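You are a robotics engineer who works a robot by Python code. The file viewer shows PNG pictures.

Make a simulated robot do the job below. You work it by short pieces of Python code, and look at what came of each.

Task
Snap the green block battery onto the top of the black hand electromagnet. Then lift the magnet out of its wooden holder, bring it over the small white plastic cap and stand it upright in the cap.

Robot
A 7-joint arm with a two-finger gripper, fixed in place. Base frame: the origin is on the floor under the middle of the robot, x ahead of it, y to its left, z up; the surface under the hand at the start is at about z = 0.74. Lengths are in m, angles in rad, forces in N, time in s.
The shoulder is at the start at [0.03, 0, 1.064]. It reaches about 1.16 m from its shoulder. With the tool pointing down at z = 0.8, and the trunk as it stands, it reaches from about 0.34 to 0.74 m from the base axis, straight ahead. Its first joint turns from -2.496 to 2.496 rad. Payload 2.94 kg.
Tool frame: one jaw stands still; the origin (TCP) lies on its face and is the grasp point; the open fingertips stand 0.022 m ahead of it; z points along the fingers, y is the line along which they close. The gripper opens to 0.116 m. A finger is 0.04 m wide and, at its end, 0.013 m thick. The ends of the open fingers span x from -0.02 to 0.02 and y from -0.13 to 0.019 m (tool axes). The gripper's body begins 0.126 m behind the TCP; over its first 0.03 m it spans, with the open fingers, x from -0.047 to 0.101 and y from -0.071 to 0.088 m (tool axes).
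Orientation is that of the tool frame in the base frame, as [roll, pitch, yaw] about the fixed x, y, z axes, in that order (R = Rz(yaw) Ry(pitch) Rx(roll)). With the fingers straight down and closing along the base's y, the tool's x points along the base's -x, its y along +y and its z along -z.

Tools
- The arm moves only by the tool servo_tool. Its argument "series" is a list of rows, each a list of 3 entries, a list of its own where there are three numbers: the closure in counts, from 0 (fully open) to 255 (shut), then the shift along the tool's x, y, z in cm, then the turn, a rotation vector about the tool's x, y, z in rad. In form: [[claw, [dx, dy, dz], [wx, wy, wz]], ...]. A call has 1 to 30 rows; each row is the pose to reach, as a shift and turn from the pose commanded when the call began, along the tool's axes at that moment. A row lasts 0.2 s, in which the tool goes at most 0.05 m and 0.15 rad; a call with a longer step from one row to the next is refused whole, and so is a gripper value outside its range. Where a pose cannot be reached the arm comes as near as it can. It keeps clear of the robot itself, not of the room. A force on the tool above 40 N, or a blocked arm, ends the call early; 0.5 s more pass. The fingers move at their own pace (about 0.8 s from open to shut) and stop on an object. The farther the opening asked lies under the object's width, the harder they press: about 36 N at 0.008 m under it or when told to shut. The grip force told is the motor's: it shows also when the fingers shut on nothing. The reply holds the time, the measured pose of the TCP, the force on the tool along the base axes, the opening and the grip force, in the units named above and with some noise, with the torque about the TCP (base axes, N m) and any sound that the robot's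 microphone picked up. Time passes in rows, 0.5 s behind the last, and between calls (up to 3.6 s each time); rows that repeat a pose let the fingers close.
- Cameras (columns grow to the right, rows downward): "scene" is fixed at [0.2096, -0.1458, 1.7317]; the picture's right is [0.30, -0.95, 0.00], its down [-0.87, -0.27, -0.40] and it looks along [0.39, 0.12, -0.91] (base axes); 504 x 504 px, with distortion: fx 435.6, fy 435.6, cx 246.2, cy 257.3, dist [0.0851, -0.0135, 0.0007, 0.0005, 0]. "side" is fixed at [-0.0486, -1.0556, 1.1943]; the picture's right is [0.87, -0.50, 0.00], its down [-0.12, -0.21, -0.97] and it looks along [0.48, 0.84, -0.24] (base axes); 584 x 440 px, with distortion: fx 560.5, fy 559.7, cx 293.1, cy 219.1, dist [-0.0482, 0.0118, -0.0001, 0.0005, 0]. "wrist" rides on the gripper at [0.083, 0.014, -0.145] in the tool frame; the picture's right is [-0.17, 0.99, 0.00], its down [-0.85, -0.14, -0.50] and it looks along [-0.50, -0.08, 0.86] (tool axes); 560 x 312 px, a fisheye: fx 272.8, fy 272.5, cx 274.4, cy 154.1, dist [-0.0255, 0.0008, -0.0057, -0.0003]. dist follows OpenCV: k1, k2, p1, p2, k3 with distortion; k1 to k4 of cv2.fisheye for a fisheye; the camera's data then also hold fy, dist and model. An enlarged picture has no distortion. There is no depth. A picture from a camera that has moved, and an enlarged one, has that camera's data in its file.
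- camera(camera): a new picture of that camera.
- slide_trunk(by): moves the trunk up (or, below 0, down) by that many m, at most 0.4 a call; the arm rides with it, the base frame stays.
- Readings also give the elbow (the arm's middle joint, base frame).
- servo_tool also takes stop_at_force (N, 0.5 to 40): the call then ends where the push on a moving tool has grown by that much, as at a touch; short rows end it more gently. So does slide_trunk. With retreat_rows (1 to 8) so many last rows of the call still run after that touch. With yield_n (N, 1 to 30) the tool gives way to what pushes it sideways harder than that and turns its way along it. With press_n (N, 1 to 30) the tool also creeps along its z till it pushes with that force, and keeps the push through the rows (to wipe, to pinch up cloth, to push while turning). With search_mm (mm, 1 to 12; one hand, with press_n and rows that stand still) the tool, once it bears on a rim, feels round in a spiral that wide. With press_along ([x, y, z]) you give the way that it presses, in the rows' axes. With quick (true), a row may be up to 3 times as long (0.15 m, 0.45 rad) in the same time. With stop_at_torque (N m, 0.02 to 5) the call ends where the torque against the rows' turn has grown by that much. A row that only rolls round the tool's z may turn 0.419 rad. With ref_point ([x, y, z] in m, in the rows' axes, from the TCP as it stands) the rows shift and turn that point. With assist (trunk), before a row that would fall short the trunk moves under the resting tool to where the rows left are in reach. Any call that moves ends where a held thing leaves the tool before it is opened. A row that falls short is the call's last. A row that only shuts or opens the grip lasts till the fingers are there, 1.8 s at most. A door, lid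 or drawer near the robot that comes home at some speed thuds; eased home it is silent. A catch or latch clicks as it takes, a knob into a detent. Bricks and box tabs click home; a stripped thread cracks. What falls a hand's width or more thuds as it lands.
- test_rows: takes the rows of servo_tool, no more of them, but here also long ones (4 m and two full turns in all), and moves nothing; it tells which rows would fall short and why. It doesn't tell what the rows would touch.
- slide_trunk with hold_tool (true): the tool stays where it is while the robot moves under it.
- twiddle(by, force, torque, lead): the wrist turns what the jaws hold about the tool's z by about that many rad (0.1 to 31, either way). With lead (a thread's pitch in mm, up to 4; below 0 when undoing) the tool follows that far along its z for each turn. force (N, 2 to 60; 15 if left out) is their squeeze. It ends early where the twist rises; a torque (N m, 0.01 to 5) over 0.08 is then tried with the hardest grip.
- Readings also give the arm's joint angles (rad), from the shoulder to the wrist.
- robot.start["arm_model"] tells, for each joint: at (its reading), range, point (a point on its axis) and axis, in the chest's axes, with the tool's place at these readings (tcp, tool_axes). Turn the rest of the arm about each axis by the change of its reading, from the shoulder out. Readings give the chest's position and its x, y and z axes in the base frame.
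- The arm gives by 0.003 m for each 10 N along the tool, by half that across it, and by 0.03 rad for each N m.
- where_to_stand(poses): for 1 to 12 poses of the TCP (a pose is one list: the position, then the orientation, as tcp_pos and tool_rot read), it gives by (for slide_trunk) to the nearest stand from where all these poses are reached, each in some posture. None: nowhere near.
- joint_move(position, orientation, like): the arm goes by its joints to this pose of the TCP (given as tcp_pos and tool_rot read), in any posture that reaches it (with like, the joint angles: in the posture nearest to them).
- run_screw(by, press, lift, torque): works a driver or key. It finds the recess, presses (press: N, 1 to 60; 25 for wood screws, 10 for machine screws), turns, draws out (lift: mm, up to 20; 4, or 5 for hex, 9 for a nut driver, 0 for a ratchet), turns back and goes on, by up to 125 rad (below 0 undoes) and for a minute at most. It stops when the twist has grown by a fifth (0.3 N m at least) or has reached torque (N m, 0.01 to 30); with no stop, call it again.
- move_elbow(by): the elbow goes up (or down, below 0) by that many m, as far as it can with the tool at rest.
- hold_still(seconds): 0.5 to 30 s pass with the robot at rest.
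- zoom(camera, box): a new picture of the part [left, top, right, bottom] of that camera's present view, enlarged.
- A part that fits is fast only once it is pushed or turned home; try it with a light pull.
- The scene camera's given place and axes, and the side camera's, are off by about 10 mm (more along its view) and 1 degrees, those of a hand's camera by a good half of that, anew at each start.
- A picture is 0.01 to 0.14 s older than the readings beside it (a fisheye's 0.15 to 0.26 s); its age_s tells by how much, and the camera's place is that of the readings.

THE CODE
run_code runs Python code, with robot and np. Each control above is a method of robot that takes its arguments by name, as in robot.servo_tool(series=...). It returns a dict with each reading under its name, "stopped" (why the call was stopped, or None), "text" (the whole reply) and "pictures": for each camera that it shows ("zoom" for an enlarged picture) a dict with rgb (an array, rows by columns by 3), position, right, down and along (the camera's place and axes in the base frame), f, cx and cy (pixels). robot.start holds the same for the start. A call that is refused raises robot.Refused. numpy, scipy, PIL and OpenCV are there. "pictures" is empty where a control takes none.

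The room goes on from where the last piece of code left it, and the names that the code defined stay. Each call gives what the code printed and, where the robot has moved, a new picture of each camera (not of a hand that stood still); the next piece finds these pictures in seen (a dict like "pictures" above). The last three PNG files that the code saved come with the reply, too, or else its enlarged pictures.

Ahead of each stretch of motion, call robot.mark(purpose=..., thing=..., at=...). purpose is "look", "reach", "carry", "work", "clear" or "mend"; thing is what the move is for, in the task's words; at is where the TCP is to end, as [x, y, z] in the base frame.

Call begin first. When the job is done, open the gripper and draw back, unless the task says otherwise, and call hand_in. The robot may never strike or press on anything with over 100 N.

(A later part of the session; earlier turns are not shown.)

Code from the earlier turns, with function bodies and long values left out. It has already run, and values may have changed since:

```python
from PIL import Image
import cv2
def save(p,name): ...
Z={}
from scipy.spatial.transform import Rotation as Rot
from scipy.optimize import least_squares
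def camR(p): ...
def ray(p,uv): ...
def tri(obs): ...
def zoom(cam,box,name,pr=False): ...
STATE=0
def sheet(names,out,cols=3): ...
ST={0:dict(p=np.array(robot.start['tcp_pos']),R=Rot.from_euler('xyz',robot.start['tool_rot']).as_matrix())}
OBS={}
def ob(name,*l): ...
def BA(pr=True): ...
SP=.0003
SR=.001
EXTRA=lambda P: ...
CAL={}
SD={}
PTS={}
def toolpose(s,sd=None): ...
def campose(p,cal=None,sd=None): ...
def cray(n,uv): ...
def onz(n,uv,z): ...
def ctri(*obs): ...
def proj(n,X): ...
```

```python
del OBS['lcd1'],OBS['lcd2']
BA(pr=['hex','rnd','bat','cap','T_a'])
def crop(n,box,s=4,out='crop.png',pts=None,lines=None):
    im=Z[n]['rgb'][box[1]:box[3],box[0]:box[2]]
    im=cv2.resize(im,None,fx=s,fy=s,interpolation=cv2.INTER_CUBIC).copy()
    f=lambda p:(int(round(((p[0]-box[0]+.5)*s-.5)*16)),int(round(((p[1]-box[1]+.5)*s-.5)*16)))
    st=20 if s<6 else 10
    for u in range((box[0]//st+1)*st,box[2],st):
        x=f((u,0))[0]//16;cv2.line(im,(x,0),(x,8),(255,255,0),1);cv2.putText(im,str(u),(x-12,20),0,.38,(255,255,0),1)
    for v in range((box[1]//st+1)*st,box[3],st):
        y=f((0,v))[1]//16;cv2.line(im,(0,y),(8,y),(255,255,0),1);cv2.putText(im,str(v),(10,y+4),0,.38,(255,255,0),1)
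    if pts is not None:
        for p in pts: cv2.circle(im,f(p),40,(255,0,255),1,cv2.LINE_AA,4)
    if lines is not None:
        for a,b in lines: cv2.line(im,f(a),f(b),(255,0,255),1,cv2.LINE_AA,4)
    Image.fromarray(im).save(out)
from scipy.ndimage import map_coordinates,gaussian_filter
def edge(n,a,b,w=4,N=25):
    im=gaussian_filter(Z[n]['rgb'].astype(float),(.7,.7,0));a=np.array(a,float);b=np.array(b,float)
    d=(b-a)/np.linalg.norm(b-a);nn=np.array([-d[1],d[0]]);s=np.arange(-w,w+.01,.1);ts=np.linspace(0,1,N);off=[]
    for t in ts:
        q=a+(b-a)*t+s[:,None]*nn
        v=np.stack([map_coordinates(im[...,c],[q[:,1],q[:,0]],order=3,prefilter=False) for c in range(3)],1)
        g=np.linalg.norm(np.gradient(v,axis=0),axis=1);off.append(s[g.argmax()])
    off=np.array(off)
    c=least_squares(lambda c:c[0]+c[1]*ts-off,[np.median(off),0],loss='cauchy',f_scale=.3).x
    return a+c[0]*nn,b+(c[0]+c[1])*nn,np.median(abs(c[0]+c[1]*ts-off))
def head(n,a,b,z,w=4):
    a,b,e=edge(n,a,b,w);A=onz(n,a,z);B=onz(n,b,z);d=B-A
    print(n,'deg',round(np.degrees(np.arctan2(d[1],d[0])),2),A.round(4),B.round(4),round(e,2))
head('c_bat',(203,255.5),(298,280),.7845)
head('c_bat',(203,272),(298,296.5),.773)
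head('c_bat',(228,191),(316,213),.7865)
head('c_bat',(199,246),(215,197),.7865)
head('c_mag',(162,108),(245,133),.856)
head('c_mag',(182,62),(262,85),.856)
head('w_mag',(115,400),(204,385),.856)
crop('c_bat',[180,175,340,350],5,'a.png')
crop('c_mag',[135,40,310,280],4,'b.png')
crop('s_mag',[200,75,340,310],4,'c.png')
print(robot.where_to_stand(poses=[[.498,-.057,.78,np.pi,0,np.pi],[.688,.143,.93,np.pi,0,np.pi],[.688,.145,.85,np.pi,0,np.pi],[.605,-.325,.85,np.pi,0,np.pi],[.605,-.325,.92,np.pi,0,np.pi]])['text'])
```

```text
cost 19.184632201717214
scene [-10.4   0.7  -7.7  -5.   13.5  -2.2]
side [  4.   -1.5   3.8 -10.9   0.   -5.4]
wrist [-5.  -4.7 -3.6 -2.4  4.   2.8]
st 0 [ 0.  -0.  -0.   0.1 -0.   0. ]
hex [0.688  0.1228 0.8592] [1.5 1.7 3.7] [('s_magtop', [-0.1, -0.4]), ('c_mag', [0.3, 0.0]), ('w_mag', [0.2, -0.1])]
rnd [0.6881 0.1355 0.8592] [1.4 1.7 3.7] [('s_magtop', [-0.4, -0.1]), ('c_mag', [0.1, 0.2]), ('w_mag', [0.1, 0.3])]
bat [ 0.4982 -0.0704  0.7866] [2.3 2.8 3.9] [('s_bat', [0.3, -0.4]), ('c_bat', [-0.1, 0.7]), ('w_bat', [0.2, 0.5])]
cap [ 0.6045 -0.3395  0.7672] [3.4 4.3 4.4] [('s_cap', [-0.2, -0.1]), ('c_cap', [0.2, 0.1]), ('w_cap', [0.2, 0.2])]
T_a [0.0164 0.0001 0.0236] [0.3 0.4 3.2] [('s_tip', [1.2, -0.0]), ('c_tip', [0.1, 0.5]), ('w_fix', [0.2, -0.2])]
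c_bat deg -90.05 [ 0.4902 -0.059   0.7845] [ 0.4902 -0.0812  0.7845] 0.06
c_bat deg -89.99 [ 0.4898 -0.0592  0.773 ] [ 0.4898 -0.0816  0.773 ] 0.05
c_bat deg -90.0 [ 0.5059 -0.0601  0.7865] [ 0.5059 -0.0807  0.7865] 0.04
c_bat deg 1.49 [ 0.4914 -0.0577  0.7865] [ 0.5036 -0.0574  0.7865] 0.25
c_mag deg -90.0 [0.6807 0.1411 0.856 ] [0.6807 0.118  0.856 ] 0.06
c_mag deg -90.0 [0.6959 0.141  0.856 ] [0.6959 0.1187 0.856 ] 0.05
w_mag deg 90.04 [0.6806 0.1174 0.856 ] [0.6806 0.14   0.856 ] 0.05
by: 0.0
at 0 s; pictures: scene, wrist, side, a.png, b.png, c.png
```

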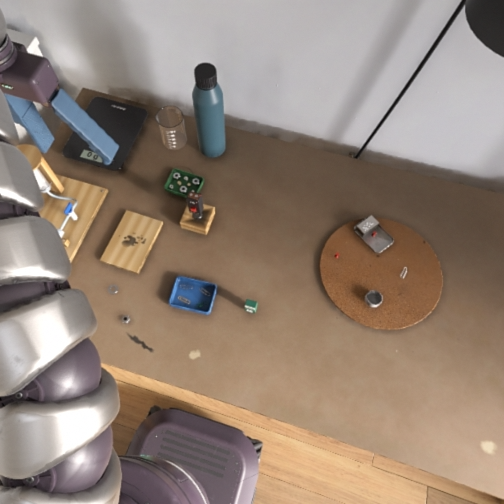

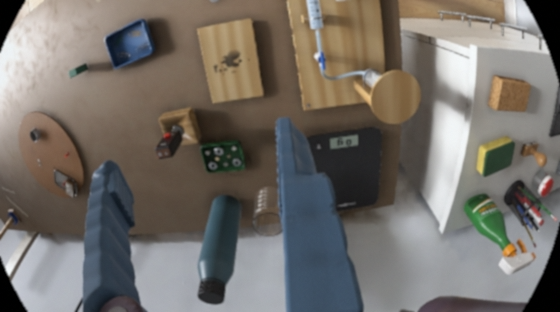

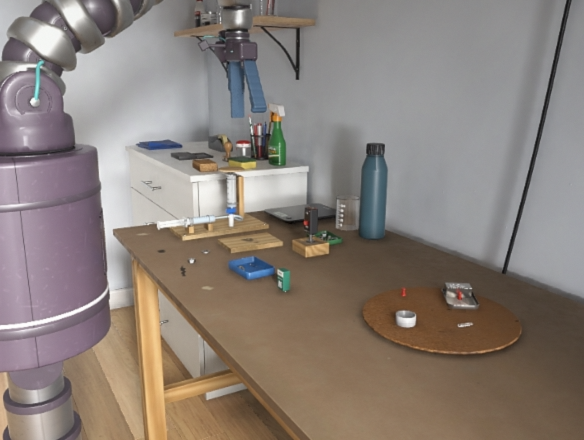

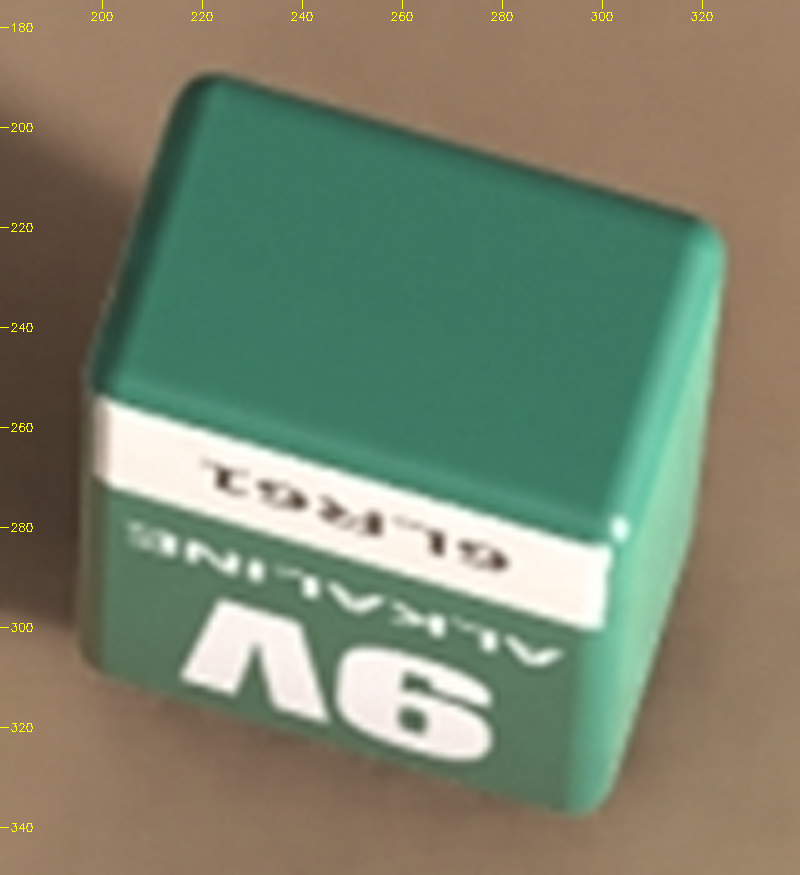

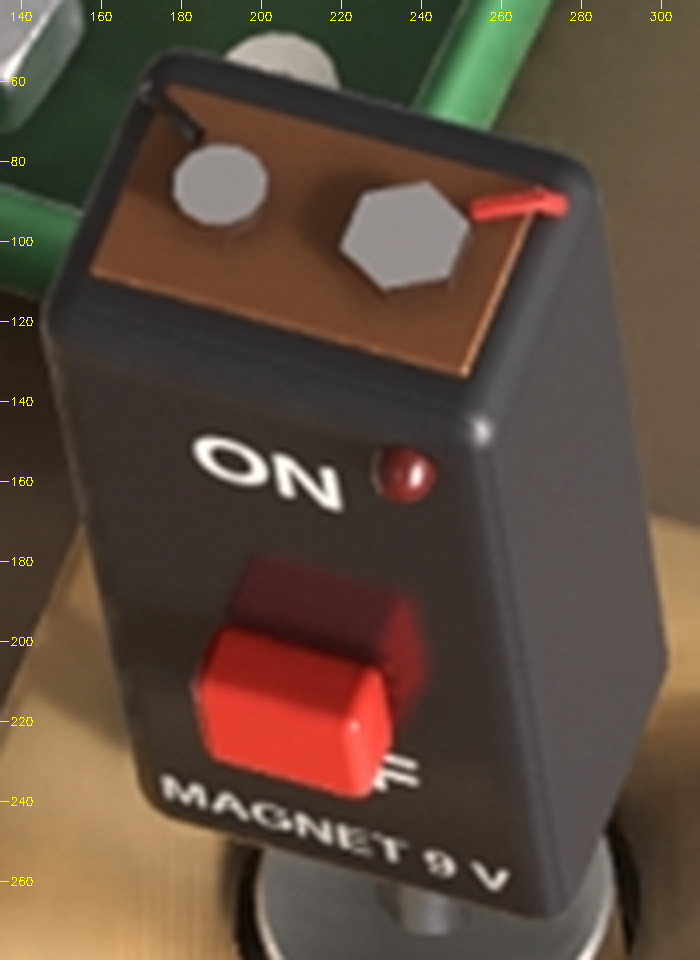

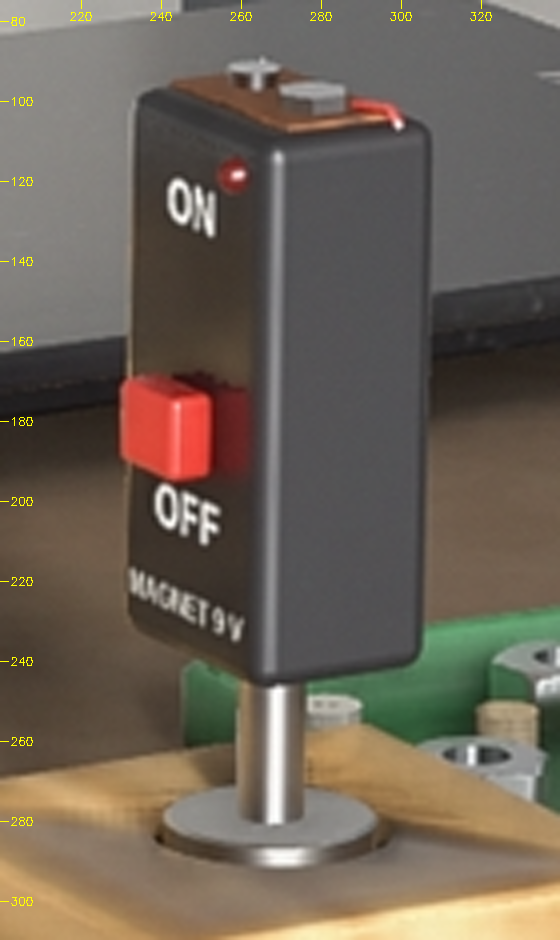

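```python
RD=Rot.from_euler('xyz',[np.pi,0,np.pi]).as_matrix()
CMD=dict(p=ST[0]['p'].copy(),R=ST[0]['R'].copy(),g=0)
def rows_for(P,G,R1=None):
    rv=np.zeros(3) if R1 is None else Rot.from_matrix(CMD['R'].T@R1).as_rotvec()
    n=len(P)
    return [[int(round(g)),(100*CMD['R'].T@(np.array(p)-CMD['p'])).tolist(),(rv*(k+1)/n).tolist()] for k,(p,g) in enumerate(zip(P,G))]
def bez(ctrl,n,ease=True):
    from math import comb
    C=np.array([CMD['p']]+[np.array(c,float) for c in ctrl]);m=len(C)-1
    t=np.linspace(0,1,400)
    B=sum(comb(m,k)*((1-t)**(m-k)*t**k)[:,None]*C[k] for k in range(m+1))
    L=np.r_[0,np.cumsum(np.linalg.norm(np.diff(B,axis=0),axis=1))]
    u=np.arange(1,n+1)/n
    if ease: u=u*u*(3-2*u)
    return np.stack([np.interp(u*L[-1],L,B[:,k]) for k in range(3)],1)
def newstate(r):
    global STATE,LAST
    STATE+=1;LAST=r
    ST[STATE]=dict(p=np.array(r['tcp_pos']),R=Rot.from_euler('xyz',r['tool_rot']).as_matrix())
def go(P,G=None,R1=None,**kw):
    if G is None: G=[CMD['g']]*len(P)
    r=robot.servo_tool(series=rows_for(P,G,R1),**kw)
    newstate(r)
    CMD['p']=np.array(P[-1],float);CMD['g']=int(round(G[-1]))
    if R1 is not None: CMD['R']=R1
    if r['stopped'] or 'press_n' in kw: CMD['p']=np.array(r['tcp_pos'])
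    print('state',STATE,'cmd',CMD['p'].round(4));print(r['text'])
    return r
P=bez([[.54,.10,1.08],[.498,-.05,.98],[.498,-.05,.83]],18)
G=np.linspace(0,160,19)[1:]
print(robot.test_rows(series=rows_for(P,G,RD))['text'])
PP=[[.54,.1,1.03],[.498,-.05,.83],[.498,-.057,.775],[.498,-.057,.85],[.6,.05,.93],[.688,.143,.93],[.688,.143,.83],[.688,.143,.89],[.64,-.1,.9],[.605,-.325,.89],[.605,-.325,.84],[.605,-.32,.98]]
print(robot.test_rows(series=rows_for(PP,[160]*len(PP),RD))['text'])
```

```text
every row is in reach
every row is in reach
at 0 s; pictures: scene, wrist, side
```

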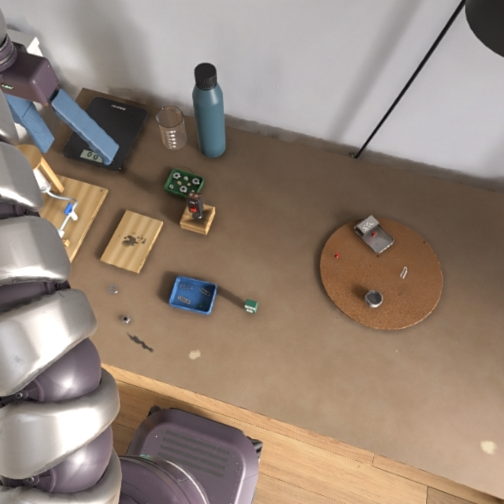

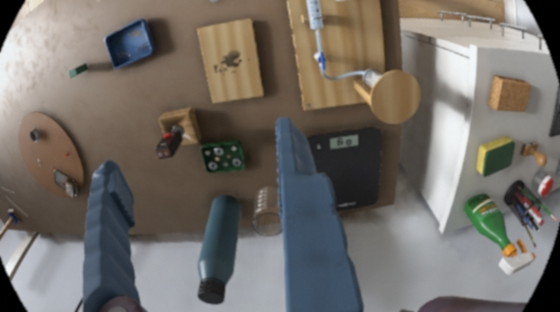

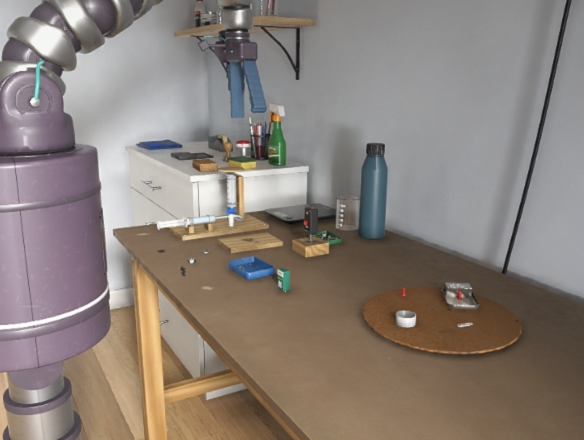

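```python
zoom('scene',[160,262,225,327],'c_blue')
zoom('scene',[100,275,210,385],'c_nut')
zoom('side',[388,303,424,335],'s_cap2')
robot.mark(purpose='reach',thing='green block battery',at=[.498,-.052,.83])
P=bez([[.54,.10,1.08],[.498,-.052,.98],[.498,-.052,.83]],18)
r=go(P,G,RD)
zoom('side',[245,235,325,300],'s1')
zoom('wrist',[190,60,330,200],'w1')
zoom('wrist',[330,130,500,300],'w1_mag')
```

```text
state 1 cmd [ 0.498 -0.052  0.83 ]
time: 4.7
tcp_pos: [0.4958, -0.0524, 0.8318]
tool_rot: [3.14, 0.003, -3.139]
ft_force: [-0.4, 0.9, 0.0]
ft_torque: [-0.03, 0.0, -0.03]
width: 0.0428
grasp_force: 0.1
joint angles: [0.126, 0.293, -0.021, 0.476, 0.084, 0.117, -0.176]
elbow: [0.4293, -0.0425, 1.3499]
joints allow a turn about the tool's z of: [3.665, -3.491]
trunk travel left (down, up): [-0.242, 0.248]
chest position: [0.0018, -0.0003, 1.1475]
chest axes: [[1.0, 0.0, -0.0018], [0.0, 1.0, 0.0002], [0.0018, -0.0002, 1.0]]
at 5 s; pictures: scene, wrist, side, s1.png, w1.png, w1_mag.png
```

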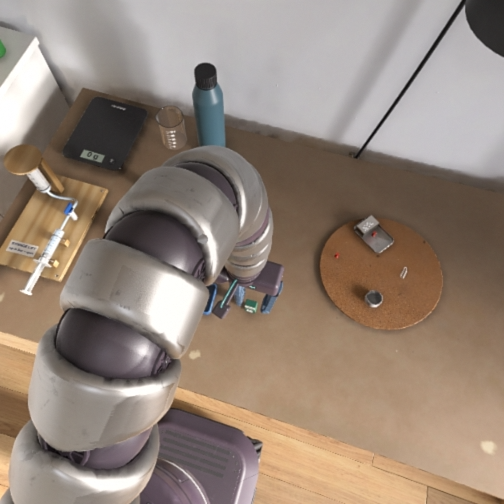

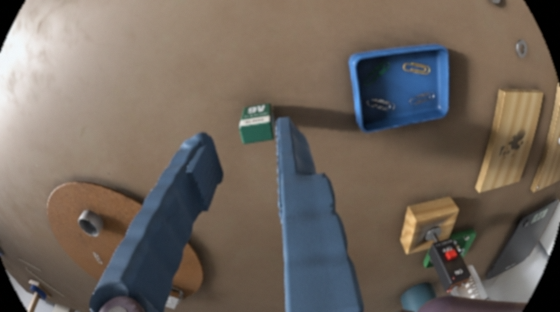

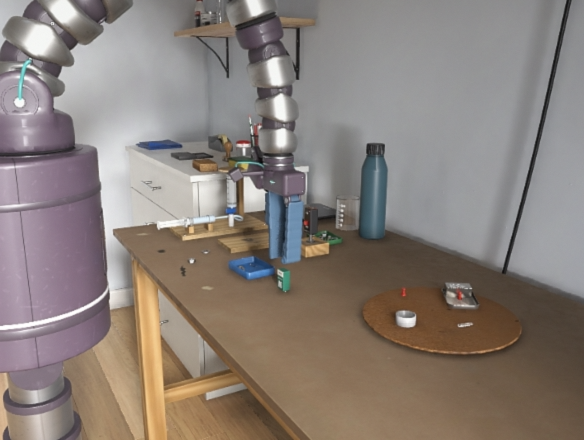

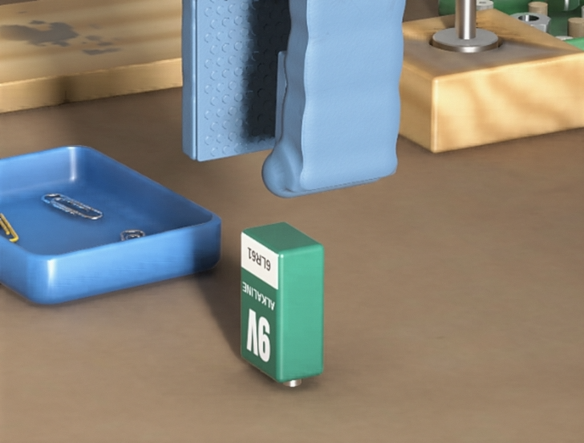

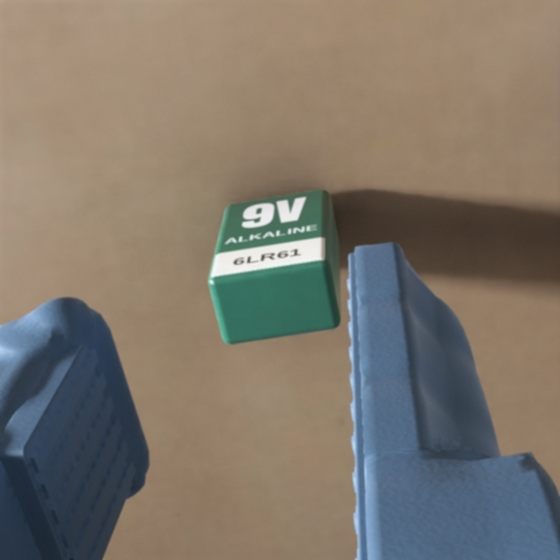

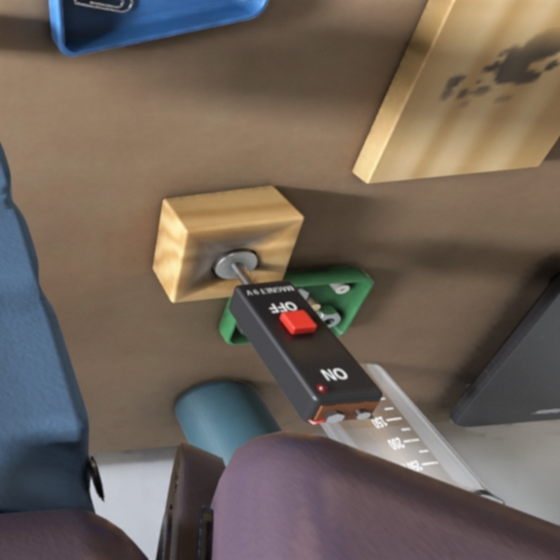

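```python
zoom('scene',[225,275,280,330],'c1')
zoom('wrist',[55,185,135,275],'w1_cap')
zoom('wrist',[465,75,550,200],'w1_board')
for s,n in((0,'w_fix'),(1,'w1')):
    print(ST[s]['R'].T@(Z[n]['position']-ST[s]['p']),Rot.from_matrix(ST[s]['R'].T@camR(Z[n])).as_rotvec())
for n,l in {'s1':['bat','h2'],'c1':['bat'],'w1':['bat'],'w1_mag':['hex','rnd','h1','h2','h3','b3','b4'],'w1_cap':['cap','clip'],'w1_board':['b1','b2','b3','b4']}.items():
    print(n,{k:proj(n,PTS[k])[0].round(1).tolist() for k in l})
t,R=toolpose(1)
for n in('s1','c1','w1'): print(n,proj(n,[t+R@PTS['T_a'],t+R@PTS['T_b']]).round(1))
```

```text
[ 0.08209145  0.01421579 -0.14622283] [-0.3834654  -0.45742652  1.69408341]
[ 0.08272442  0.01584697 -0.14522377] [-0.38591871 -0.455465    1.69188297]
s1 {'bat': [282.4, 236.1], 'h2': [435.2, 79.0]}
c1 {'bat': [237.9, 259.3]}
w1 {'bat': [266.8, 313.3]}
w1_mag {'hex': [334.2, 424.3], 'rnd': [362.5, 421.8], 'h1': [302.4, 220.2], 'h2': [184.6, 235.6], 'h3': [170.6, 306.5], 'b3': [365.9, 186.6], 'b4': [537.7, 170.2]}
w1_cap {'cap': [296.1, 236.3], 'clip': [327.8, 365.7]}
w1_board {'b1': [457.8, 137.7], 'b2': [189.6, 171.3], 'b3': [57.3, 451.5], 'b4': [254.1, 432.6]}
s1 [[202.3 163.8]
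 [294.  147.9]]
c1 [[146.1 281.4]
 [186.2 159.2]]
w1 [[337.7 260.7]
 [364.8 411.5]]
at 5 s; pictures: c1.png, w1_cap.png, w1_board.png
```

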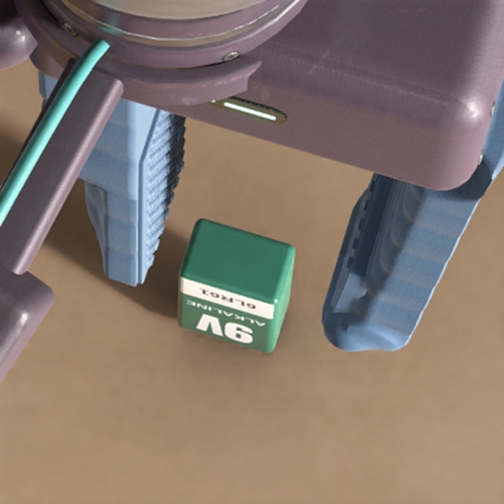

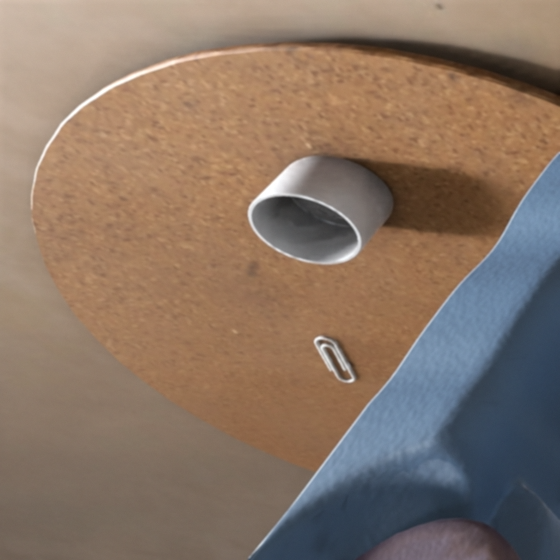

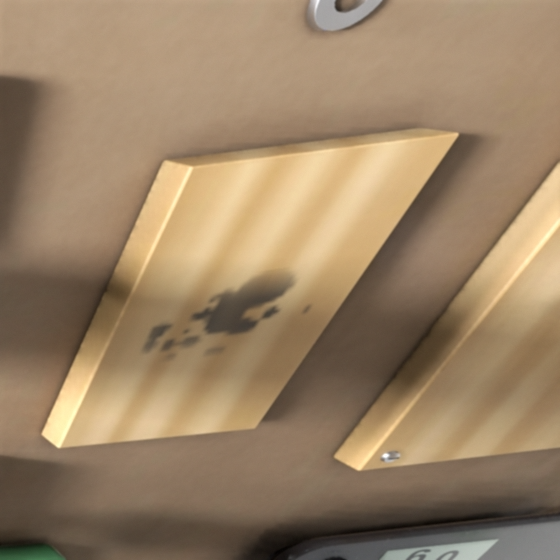

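```python
MP=np.array([.0827,.0142,-.1453]);MR=Rot.from_rotvec([-.3847,-.4564,1.693]).as_matrix();print(MR.T.round(4))
def setstate(s,p):
    R=camR(p)@MR.T
    ST[s]=dict(p=np.array(p['position'])-R@MP,R=R,read=ST[s].get('read',ST[s]['p']))
setstate(0,Z['w_fix']);setstate(1,Z['w1'])
SP=.0008;SR=.002
ob('bat',('w1',(275,305.5)),('c1',(237.5,259.5)),('s1',(282.5,236.5)))
ob('cap',('w1_cap',(305,229)));ob('clip',('w1_cap',(335,359.5)))
ob('b1',('w1_board',(459,133)));ob('b2',('w1_board',(192,167)));ob('b3',('w1_board',(59,448)),('w1_mag',(368,183)));ob('b4',('w1_board',(256,428)),('w1_mag',(539,166)))
ob('hex',('w1_mag',(336,419)));ob('rnd',('w1_mag',(364,416.5)))
ob('h1',('w1_mag',(304,216)));ob('h2',('w1_mag',(189,232)));ob('h3',('w1_mag',(174,302)))
ob('T_a',('s1',(197,160)),('c1',(142,282)),('w1',(347.5,254)))
BA()
for s in(0,1):
    t,R=toolpose(s);print(t.round(4),ST[s]['p'].round(4),ST[s]['read'],Rot.from_matrix(R@RD.T).as_rotvec().round(4))
```

```text
[[-1.663e-01  9.861e-01  8.000e-04]
 [-8.529e-01 -1.435e-01 -5.020e-01]
 [-4.949e-01 -8.420e-02  8.648e-01]]
cost 32.049309720375824
scene [-7.8  0.5 -7.  -4.7 10.  -0.5]
side [ 5.5  3.5  5.5 -7.1 -1.1 -2.9]
wrist [-5.5 -3.5 -3.8 -2.6  5.9  5.5]
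st 0 [ 0.1  0.2 -0.3  0.6  1.4  0.7]
st 1 [-0.1 -0.2  0.3 -0.1 -1.4 -0.7]
hex [0.6884 0.1236 0.8594] [0.8 0.9 3.1] [('s_magtop', [-0.3, -0.4]), ('c_mag', [0.1, 0.0]), ('w_mag', [0.1, 0.0]), ('w1_mag', [-0.2, -0.0])]
rnd [0.6885 0.1364 0.8594] [0.8 0.9 3.1] [('s_magtop', [-0.5, 0.0]), ('c_mag', [0.0, 0.2]), ('w_mag', [0.0, 0.4]), ('w1_mag', [-0.0, -0.1])]
bat [ 0.4986 -0.0692  0.7859] [0.9 0.9 3.1] [('s_bat', [-0.2, -0.1]), ('c_bat', [-0.4, 0.8]), ('w_bat', [0.5, 0.4]), ('w1', [-0.5, 0.9]), ('c1', [0.1, -0.1]), ('s1', [-0.7, -0.0])]
cap [ 0.6047 -0.3384  0.7654] [1.4 1.4 3.3] [('s_cap', [-0.4, 0.2]), ('c_cap', [0.2, 0.8]), ('w_cap', [0.3, 0.2]), ('w1_cap', [0.4, 1.2])]
pin1 [ 0.69   -0.2327  0.7626] [1.3 1.3 3.3] [('s_cap', [-0.2, 0.2]), ('c_mat', [-0.0, 0.1]), ('w_cap', [-0.1, 0.5])]
pin2 [ 0.7737 -0.308   0.7636] [1.5 1.5 3.4] [('s_cap', [0.2, -0.1]), ('c_mat', [0.1, -0.6]), ('w_cap', [-0.1, -1.2])]
clip [ 0.6961 -0.3979  0.7474] [1.6 1.6 3.4] [('s_cap', [-0.2, 0.0]), ('c_mat', [0.7, 0.1]), ('w_cap', [-0.3, -0.2]), ('w1_cap', [0.5, 0.2])]
spot1 [ 0.7221 -0.3307  0.7466] [1.5 1.5 3.3] [('s_cap', [0.1, -0.2]), ('c_mat', [0.1, 0.1]), ('w_cap', [0.2, -0.4])]
b1 [0.5058 0.3166 0.7516] [1.  0.9 3.2] [('s_board', [0.2, 0.6]), ('c_board', [-0.1, 0.3]), ('w0_board', [-0.0, 0.1]), ('w1_board', [0.2, 0.2])]
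b2 [0.5023 0.218  0.7515] [0.9 0.9 3.2] [('s_board', [0.3, 0.4]), ('c_board', [0.4, -1.8]), ('w0_board', [-0.2, -1.6]), ('w1_board', [0.1, 0.2])]
b3 [0.6503 0.2123 0.7514] [1.  0.9 3.2] [('s_board', [-0.4, -0.4]), ('c_board', [0.0, -0.5]), ('w0_board', [-0.4, 0.1]), ('w1_board', [0.4, -0.4]), ('w1_mag', [-0.2, 0.2])]
b4 [0.6539 0.3108 0.7517] [1.1 1.  3.2] [('s_board', [1.2, 0.5]), ('c_board', [0.3, 0.2]), ('w0_board', [0.7, -1.1]), ('w1_board', [-0.3, 0.2]), ('w1_mag', [0.1, 0.3])]
n1 [0.7921 0.2278 0.7508] [1.1 1.2 3.3] [('c_green', [0.3, 0.6]), ('w0_green', [0.4, 0.1]), ('s_mag', [0.1, -0.6])]
n2 [0.791  0.1729 0.7513] [1.1 1.1 3.3] [('c_green', [0.4, 0.4]), ('w0_green', [0.4, 0.1]), ('s_mag', [0.0, -0.6])]
n3 [0.7584 0.1959 0.7507] [1.1 1.1 3.3] [('c_green', [0.2, -0.6]), ('w0_green', [-0.1, -0.5])]
w1 [0.7571 0.2299 0.7495] [1.1 1.1 3.3] [('c_green', [-0.1, 0.4]), ('w0_green', [0.0, 0.3])]
w2 [0.7932 0.2018 0.7488] [1.1 1.1 3.3] [('c_green', [-0.1, -0.1]), ('w0_green', [-0.1, 0.2]), ('s_mag', [-0.3, 0.3])]
screw [0.688  0.394  0.7534] [1.3 1.1 3.3] [('w_fix', [-0.0, 0.1]), ('s_board', [-0.2, 0.1])]
h1 [0.6532 0.164  0.7682] [0.9 0.9 3.2] [('s_mag', [-0.7, 1.3]), ('c_mag', [-0.9, 0.5]), ('w_mag', [-0.5, 1.5]), ('w1_mag', [0.0, 0.5])]
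h2 [0.6538 0.0962 0.7687] [0.8 0.9 3.2] [('s_mag', [0.3, 1.4]), ('c_mag', [-2.7, -1.4]), ('w_mag', [-1.1, -0.3]), ('w1_mag', [-1.8, 0.2])]
h3 [0.7214 0.0956 0.7684] [1.  1.  3.2] [('s_mag', [-0.2, 0.1]), ('c_mag', [-0.5, -0.0]), ('w1_mag', [-1.3, 0.7])]
T_a [0.0164 0.     0.0231] [0.3 0.4 3. ] [('s_tip', [1.0, -0.3]), ('c_tip', [-0.1, 0.7]), ('w_fix', [-0.2, -1.1]), ('s1', [2.5, -0.5]), ('c1', [1.1, -1.1]), ('w1', [1.2, -0.4])]
T_b [-0.0164 -0.      0.0233] [0.3 0.4 3. ] [('s_tip', [-0.9, -0.7]), ('c_tip', [0.3, -0.3])]
[0.5882 0.3464 1.0979] [0.5881 0.3463 1.0982] [0.5876 0.3465 1.0973] [-0.002   0.0017 -0.0001]
[ 0.4958 -0.0507  0.8321] [ 0.4958 -0.0505  0.8317] [ 0.4958 -0.0524  0.8318] [ 0.0025 -0.0048  0.0033]
at 5 s; pictures: none, as the robot has not moved
```

```python
t,R=toolpose(1)
def tool_onx(n,uv,x):
    t,R=toolpose(Z[n]['st']);o,d=cray(n,uv);o=R.T@(o-t);d=R.T@d
    return (o+d*(x-o[0])/d[0]).round(4)
print(tool_onx('w1',(82,345),.0164),tool_onx('w1',(25,457),.0164),tool_onx('s1',(279,53),.0164))
def fitbox(edges,c0,size,free_size=False,free_rot=False,R0=np.eye(3),rad=.002):
    # edges: (pic,a,b,axis,(sx,sy,sz)) silhouette edges of a rounded box
    E=[]
    for n,a,b,ax,sg in edges:
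        a,b,e=edge(n,a,b,3);E.append((n,a,b,ax,np.array(sg,float),e))
    def res(x):
        c=x[:3];sz=x[3:6];R=Rot.from_rotvec(x[6:9]).as_matrix()@R0;r=[]
        for n,a,b,ax,sg,e in E:
            q=c+R@(sg*(sz/2-rad));u=R[:,ax]
            for uv in(a,b):
                o,d=cray(n,uv);m=np.cross(u,d);m/=np.linalg.norm(m)
                if m@(q-c)<0:m=-m
                r.append((m@(o-q)-rad)/.0002)
        return np.r_[r,(sz-size)/(.002 if free_size else .00001),x[6:9]/(.1 if free_rot else 1e-5),(c-c0)/.02]
    s=least_squares(res,np.r_[c0,size,0,0,0],x_scale=1e-3)
    print('c',s.x[:3].round(4),'size',s.x[3:6].round(4),'rot',s.x[6:].round(3));print((s.fun[:2*len(E)]*.2).round(2))
    return s.x
BS=np.array([.0175,.0265,.045])
xb=fitbox([('c_bat',(228,191),(316,213),1,(1,0,1)),('c_bat',(199,244),(214,197),0,(0,1,1)),('c_bat',(204,311),(290,336),1,(-1,0,-1)),('c_bat',(196,256),(196,300),2,(-1,1,0)),('c_bat',(324,230),(319,278),2,(1,-1,0)),
('w1',(235,343),(330,329),1,(1,0,1)),('w1',(209,285),(220,335),0,(0,-1,1)),('w1',(232,204),(322,190),1,(-1,0,-1)),
('s_batbot',(380,20),(379,240),2,(1,-1,0)),('s_batbot',(192,30),(192,205),2,(-1,1,0)),('s_batbot',(335,261),(372,254),0,(0,-1,-1)),('s_bat',(250,150),(282,144),0,(0,1,1)),('s_bat',(290,145),(317,161),1,(1,0,1))],np.array([.4986,-.0692,.763]),BS,True)
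```

```text
[ 0.0164 -0.0454  0.0028] [ 0.0164 -0.0464 -0.0298] [ 0.0164 -0.0518 -0.0257]
c [ 0.4986 -0.0691  0.7643] size [0.0165 0.0262 0.0436] rot [ 0. -0.  0.]
[ 0.01  0.03 -0.3  -0.05 -0.02 -0.2  -0.43  0.54 -0.07 -0.26 -0.27 -0.25
  0.03  0.05 -0.05 -0.2   0.29  0.1   0.17  0.29  0.07  0.07  0.04  0.02
  0.11  0.11]
at 5 s; pictures: none, as the robot has not moved
```

```python
t,R=toolpose(1)
tgt=np.array([.4986,-.0545,.7745])
e=CMD['p']+(tgt-t)
robot.mark(purpose='reach',thing='green block battery',at=tgt.tolist())
P=bez([[e[0],e[1],.815],[e[0],e[1],.80],e],7)
r=go(P,np.linspace(160,172,8)[1:])
zoom('side',[245,235,325,300],'s2')
zoom('wrist',[200,70,320,190],'w2')
zoom('scene',[225,275,280,330],'c2')
setstate(2,Z['w2']);print(ST[2]['p'])
```

```text
state 2 cmd [ 0.5008 -0.0558  0.7724]
time: 6.6
tcp_pos: [0.4999, -0.0555, 0.7727]
tool_rot: [3.138, -0.006, 3.137]
ft_force: [0.3, -1.3, 1.1]
ft_torque: [0.01, 0.01, -0.03]
width: 0.0368
grasp_force: 0.1
joint angles: [0.133, 0.347, -0.016, 0.457, 0.068, 0.093, -0.166]
elbow: [0.4495, -0.0497, 1.2994]
joints allow a turn about the tool's z of: [3.665, -3.316]
trunk travel left (down, up): [-0.242, 0.248]
chest position: [0.002, -0.0003, 1.1475]
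chest axes: [[1.0, 0.0, -0.002], [0.0, 1.0, 0.0003], [0.002, -0.0003, 1.0]]
[ 0.49944223 -0.05516781  0.77270514]
at 7 s; pictures: scene, wrist, side, s2.png, w2.png, c2.png
```

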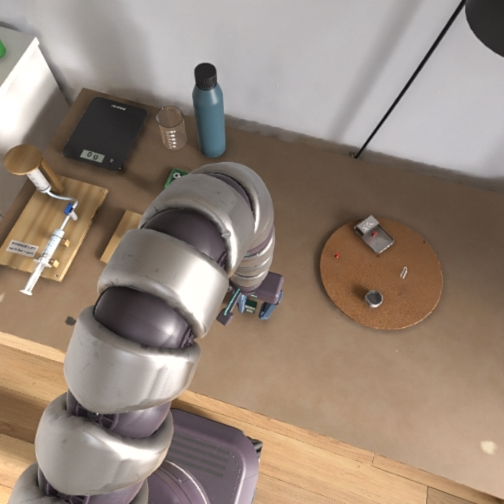

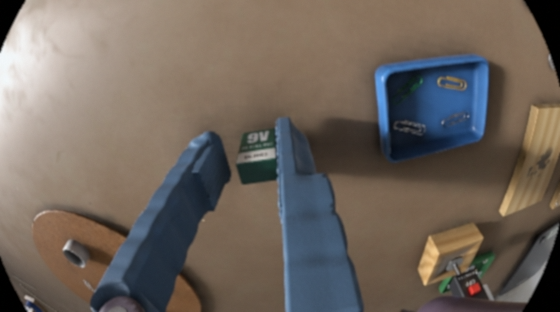

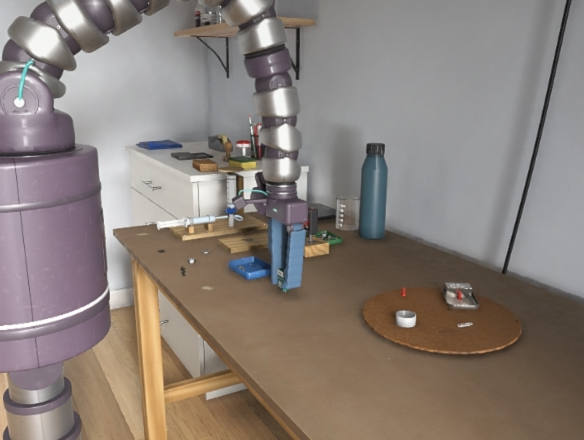

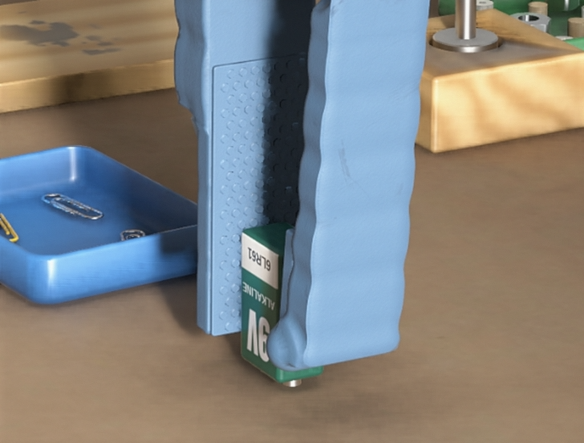

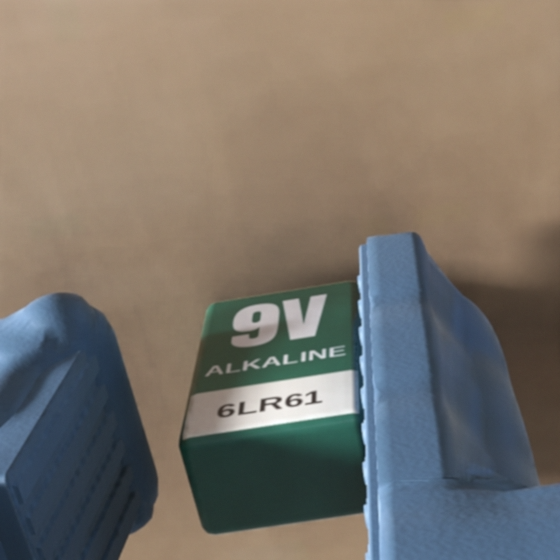

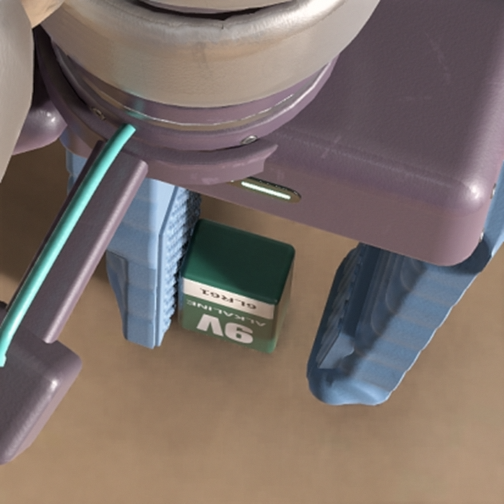

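```python
robot.mark(purpose='reach',thing='green block battery',at=[.499,-.0558,.773])
e=CMD['p']+np.array([-.0005,-.0005,0])
r=go([e]*5,[184,194,204,225,255])
zoom('side',[245,235,325,300],'s3')
zoom('wrist',[200,70,320,190],'w3')
zoom('scene',[225,275,280,330],'c3')
setstate(3,Z['w3']);print(ST[3]['p'])
```

```text
state 3 cmd [ 0.5003 -0.0563  0.7724]
time: 8.6
tcp_pos: [0.4995, -0.0577, 0.7733]
tool_rot: [3.141, -0.001, 3.136]
ft_force: [-0.2, 1.4, -0.3]
mean force: [-0.06, -0.03, 0.14]
ft_torque: [0.05, -0.02, 0.0]
width: 0.025
grasp_force: 34.7
joint angles: [0.133, 0.346, -0.017, 0.461, 0.068, 0.087, -0.164]
elbow: [0.4473, -0.0489, 1.2974]
joints allow a turn about the tool's z of: [3.665, -3.316]
trunk travel left (down, up): [-0.242, 0.248]
chest position: [0.002, -0.0003, 1.1474]
chest axes: [[1.0, 0.0, -0.002], [0.0, 1.0, 0.0003], [0.002, -0.0003, 1.0]]
[ 0.49877512 -0.05581801  0.77507422]
at 9 s; pictures: scene, wrist, side, s3.png, w3.png, c3.png
```

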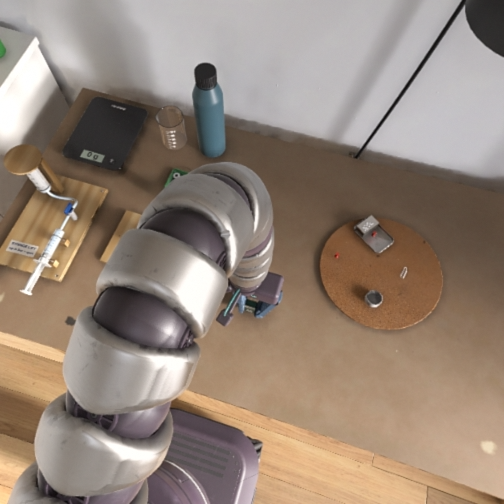

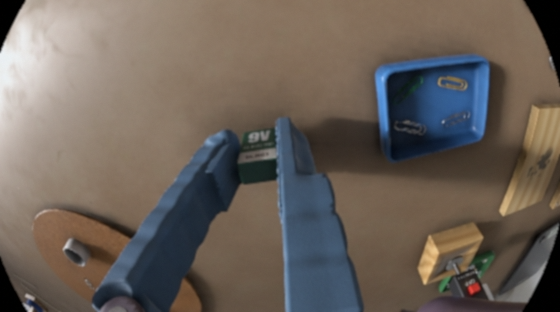

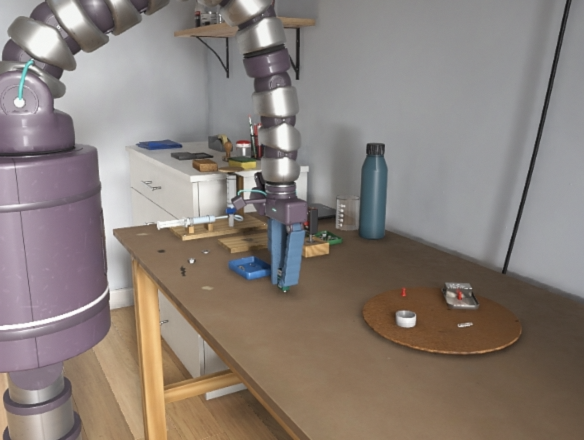

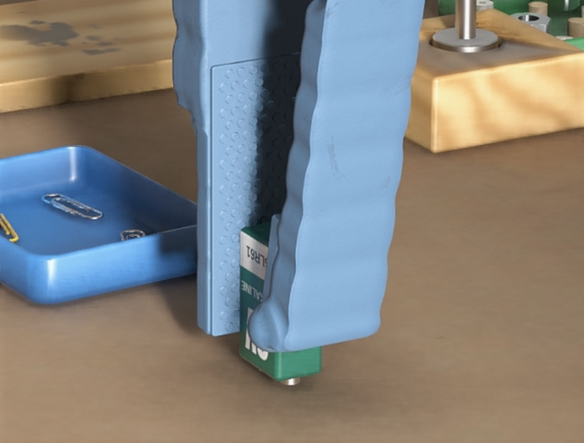

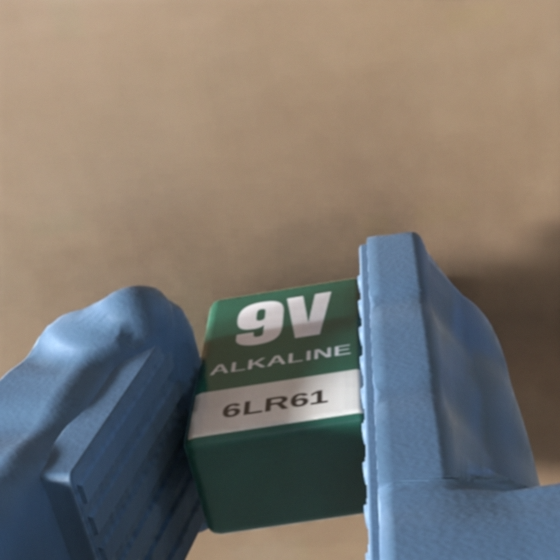

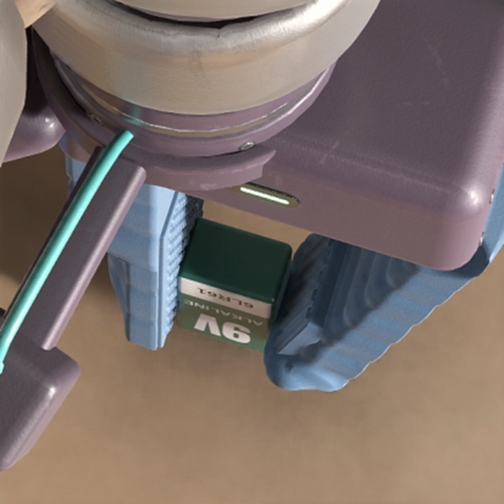

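```python
s=CMD['p'].copy()
e=s+np.array([.1898,.1984,.135])
robot.mark(purpose='carry',thing='green block battery',at=(e+[-.0015,0,.001]).tolist())
P=bez([s+[0,0,.12],s+[.05,.05,.19],e+[-.02,-.02,.055],e],15)
print(P.round(3))
r=go(P)
zoom('side',[290,175,335,220],'s4')
zoom('wrist',[215,80,305,170],'w4')
zoom('scene',[165,175,225,235],'c4')
setstate(4,Z['w4']);print(ST[4]['p'])
```

```text
[[ 0.5   -0.056  0.777]
 [ 0.501 -0.056  0.791]
 [ 0.503 -0.054  0.812]
 [ 0.508 -0.049  0.839]
 [ 0.517 -0.039  0.868]
 [ 0.533 -0.023  0.895]
 [ 0.554 -0.001  0.917]
 [ 0.579  0.025  0.932]
 [ 0.604  0.052  0.94 ]
 [ 0.629  0.078  0.942]
 [ 0.651  0.101  0.939]
 [ 0.669  0.12   0.932]
 [ 0.682  0.133  0.921]
 [ 0.688  0.14   0.912]
 [ 0.69   0.142  0.907]]
state 4 cmd [0.6901 0.1421 0.9074]
time: 12.7
tcp_pos: [0.6894, 0.1396, 0.9059]
tool_rot: [3.141, -0.001, 3.136]
ft_force: [-0.6, 0.3, -0.8]
ft_torque: [0.02, 0.0, -0.03]
width: 0.025
grasp_force: 34.3
joint angles: [0.037, 0.415, -0.178, 0.154, 0.117, 0.419, 0.272]
elbow: [0.491, 0.0862, 1.3203]
joints allow a turn about the tool's z of: [2.793, -3.316]
trunk travel left (down, up): [-0.242, 0.248]
chest position: [0.0026, 0.0005, 1.1462]
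chest axes: [[1.0, 0.0, -0.0024], [0.0, 1.0, -0.0005], [0.0024, 0.0005, 1.0]]
[0.68919475 0.1410999  0.90793073]
at 13 s; pictures: scene, wrist, side, s4.png, w4.png, c4.png
```

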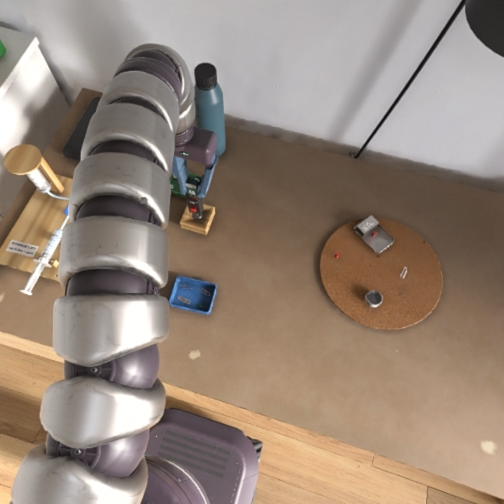

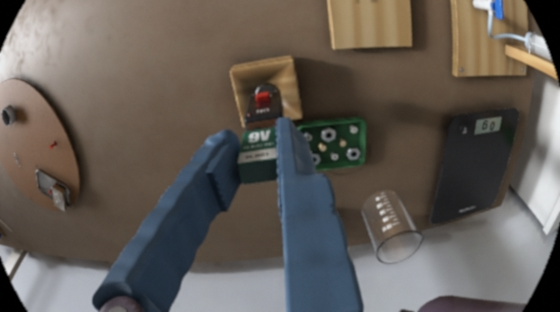

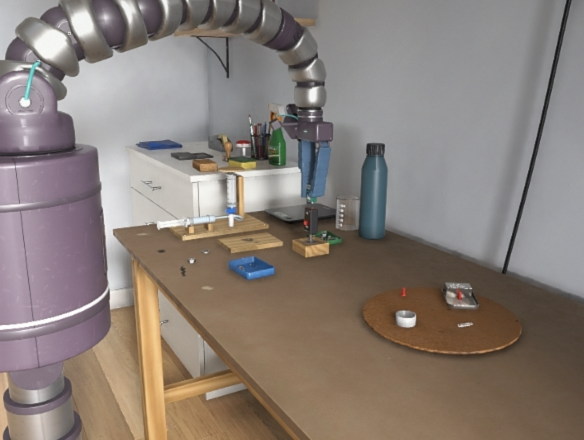

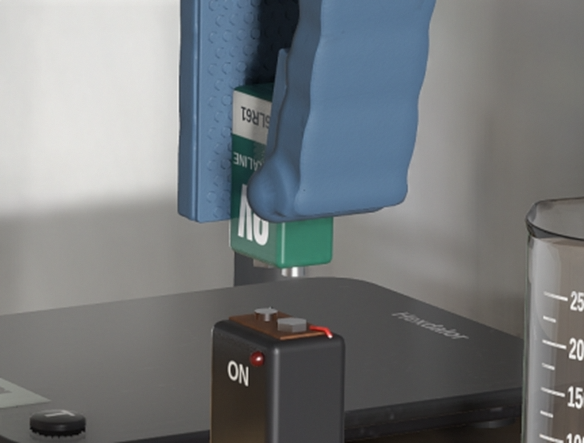

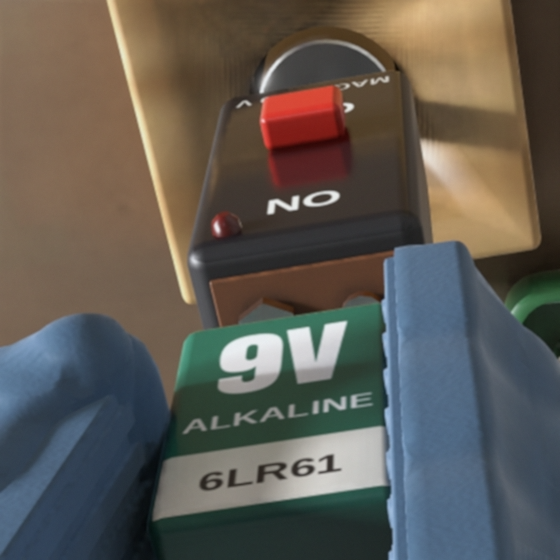

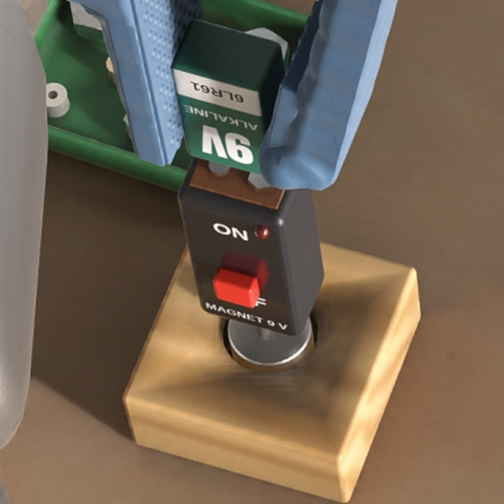

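```python
zoom('side',[302,196,322,214],'s4b')
crop('s4b',[190,80,400,330],4,'a.png')
crop('c4',[160,10,330,250],4,'b.png')
```

```text
at 13 s; pictures: s4b.png, a.png, b.png
```

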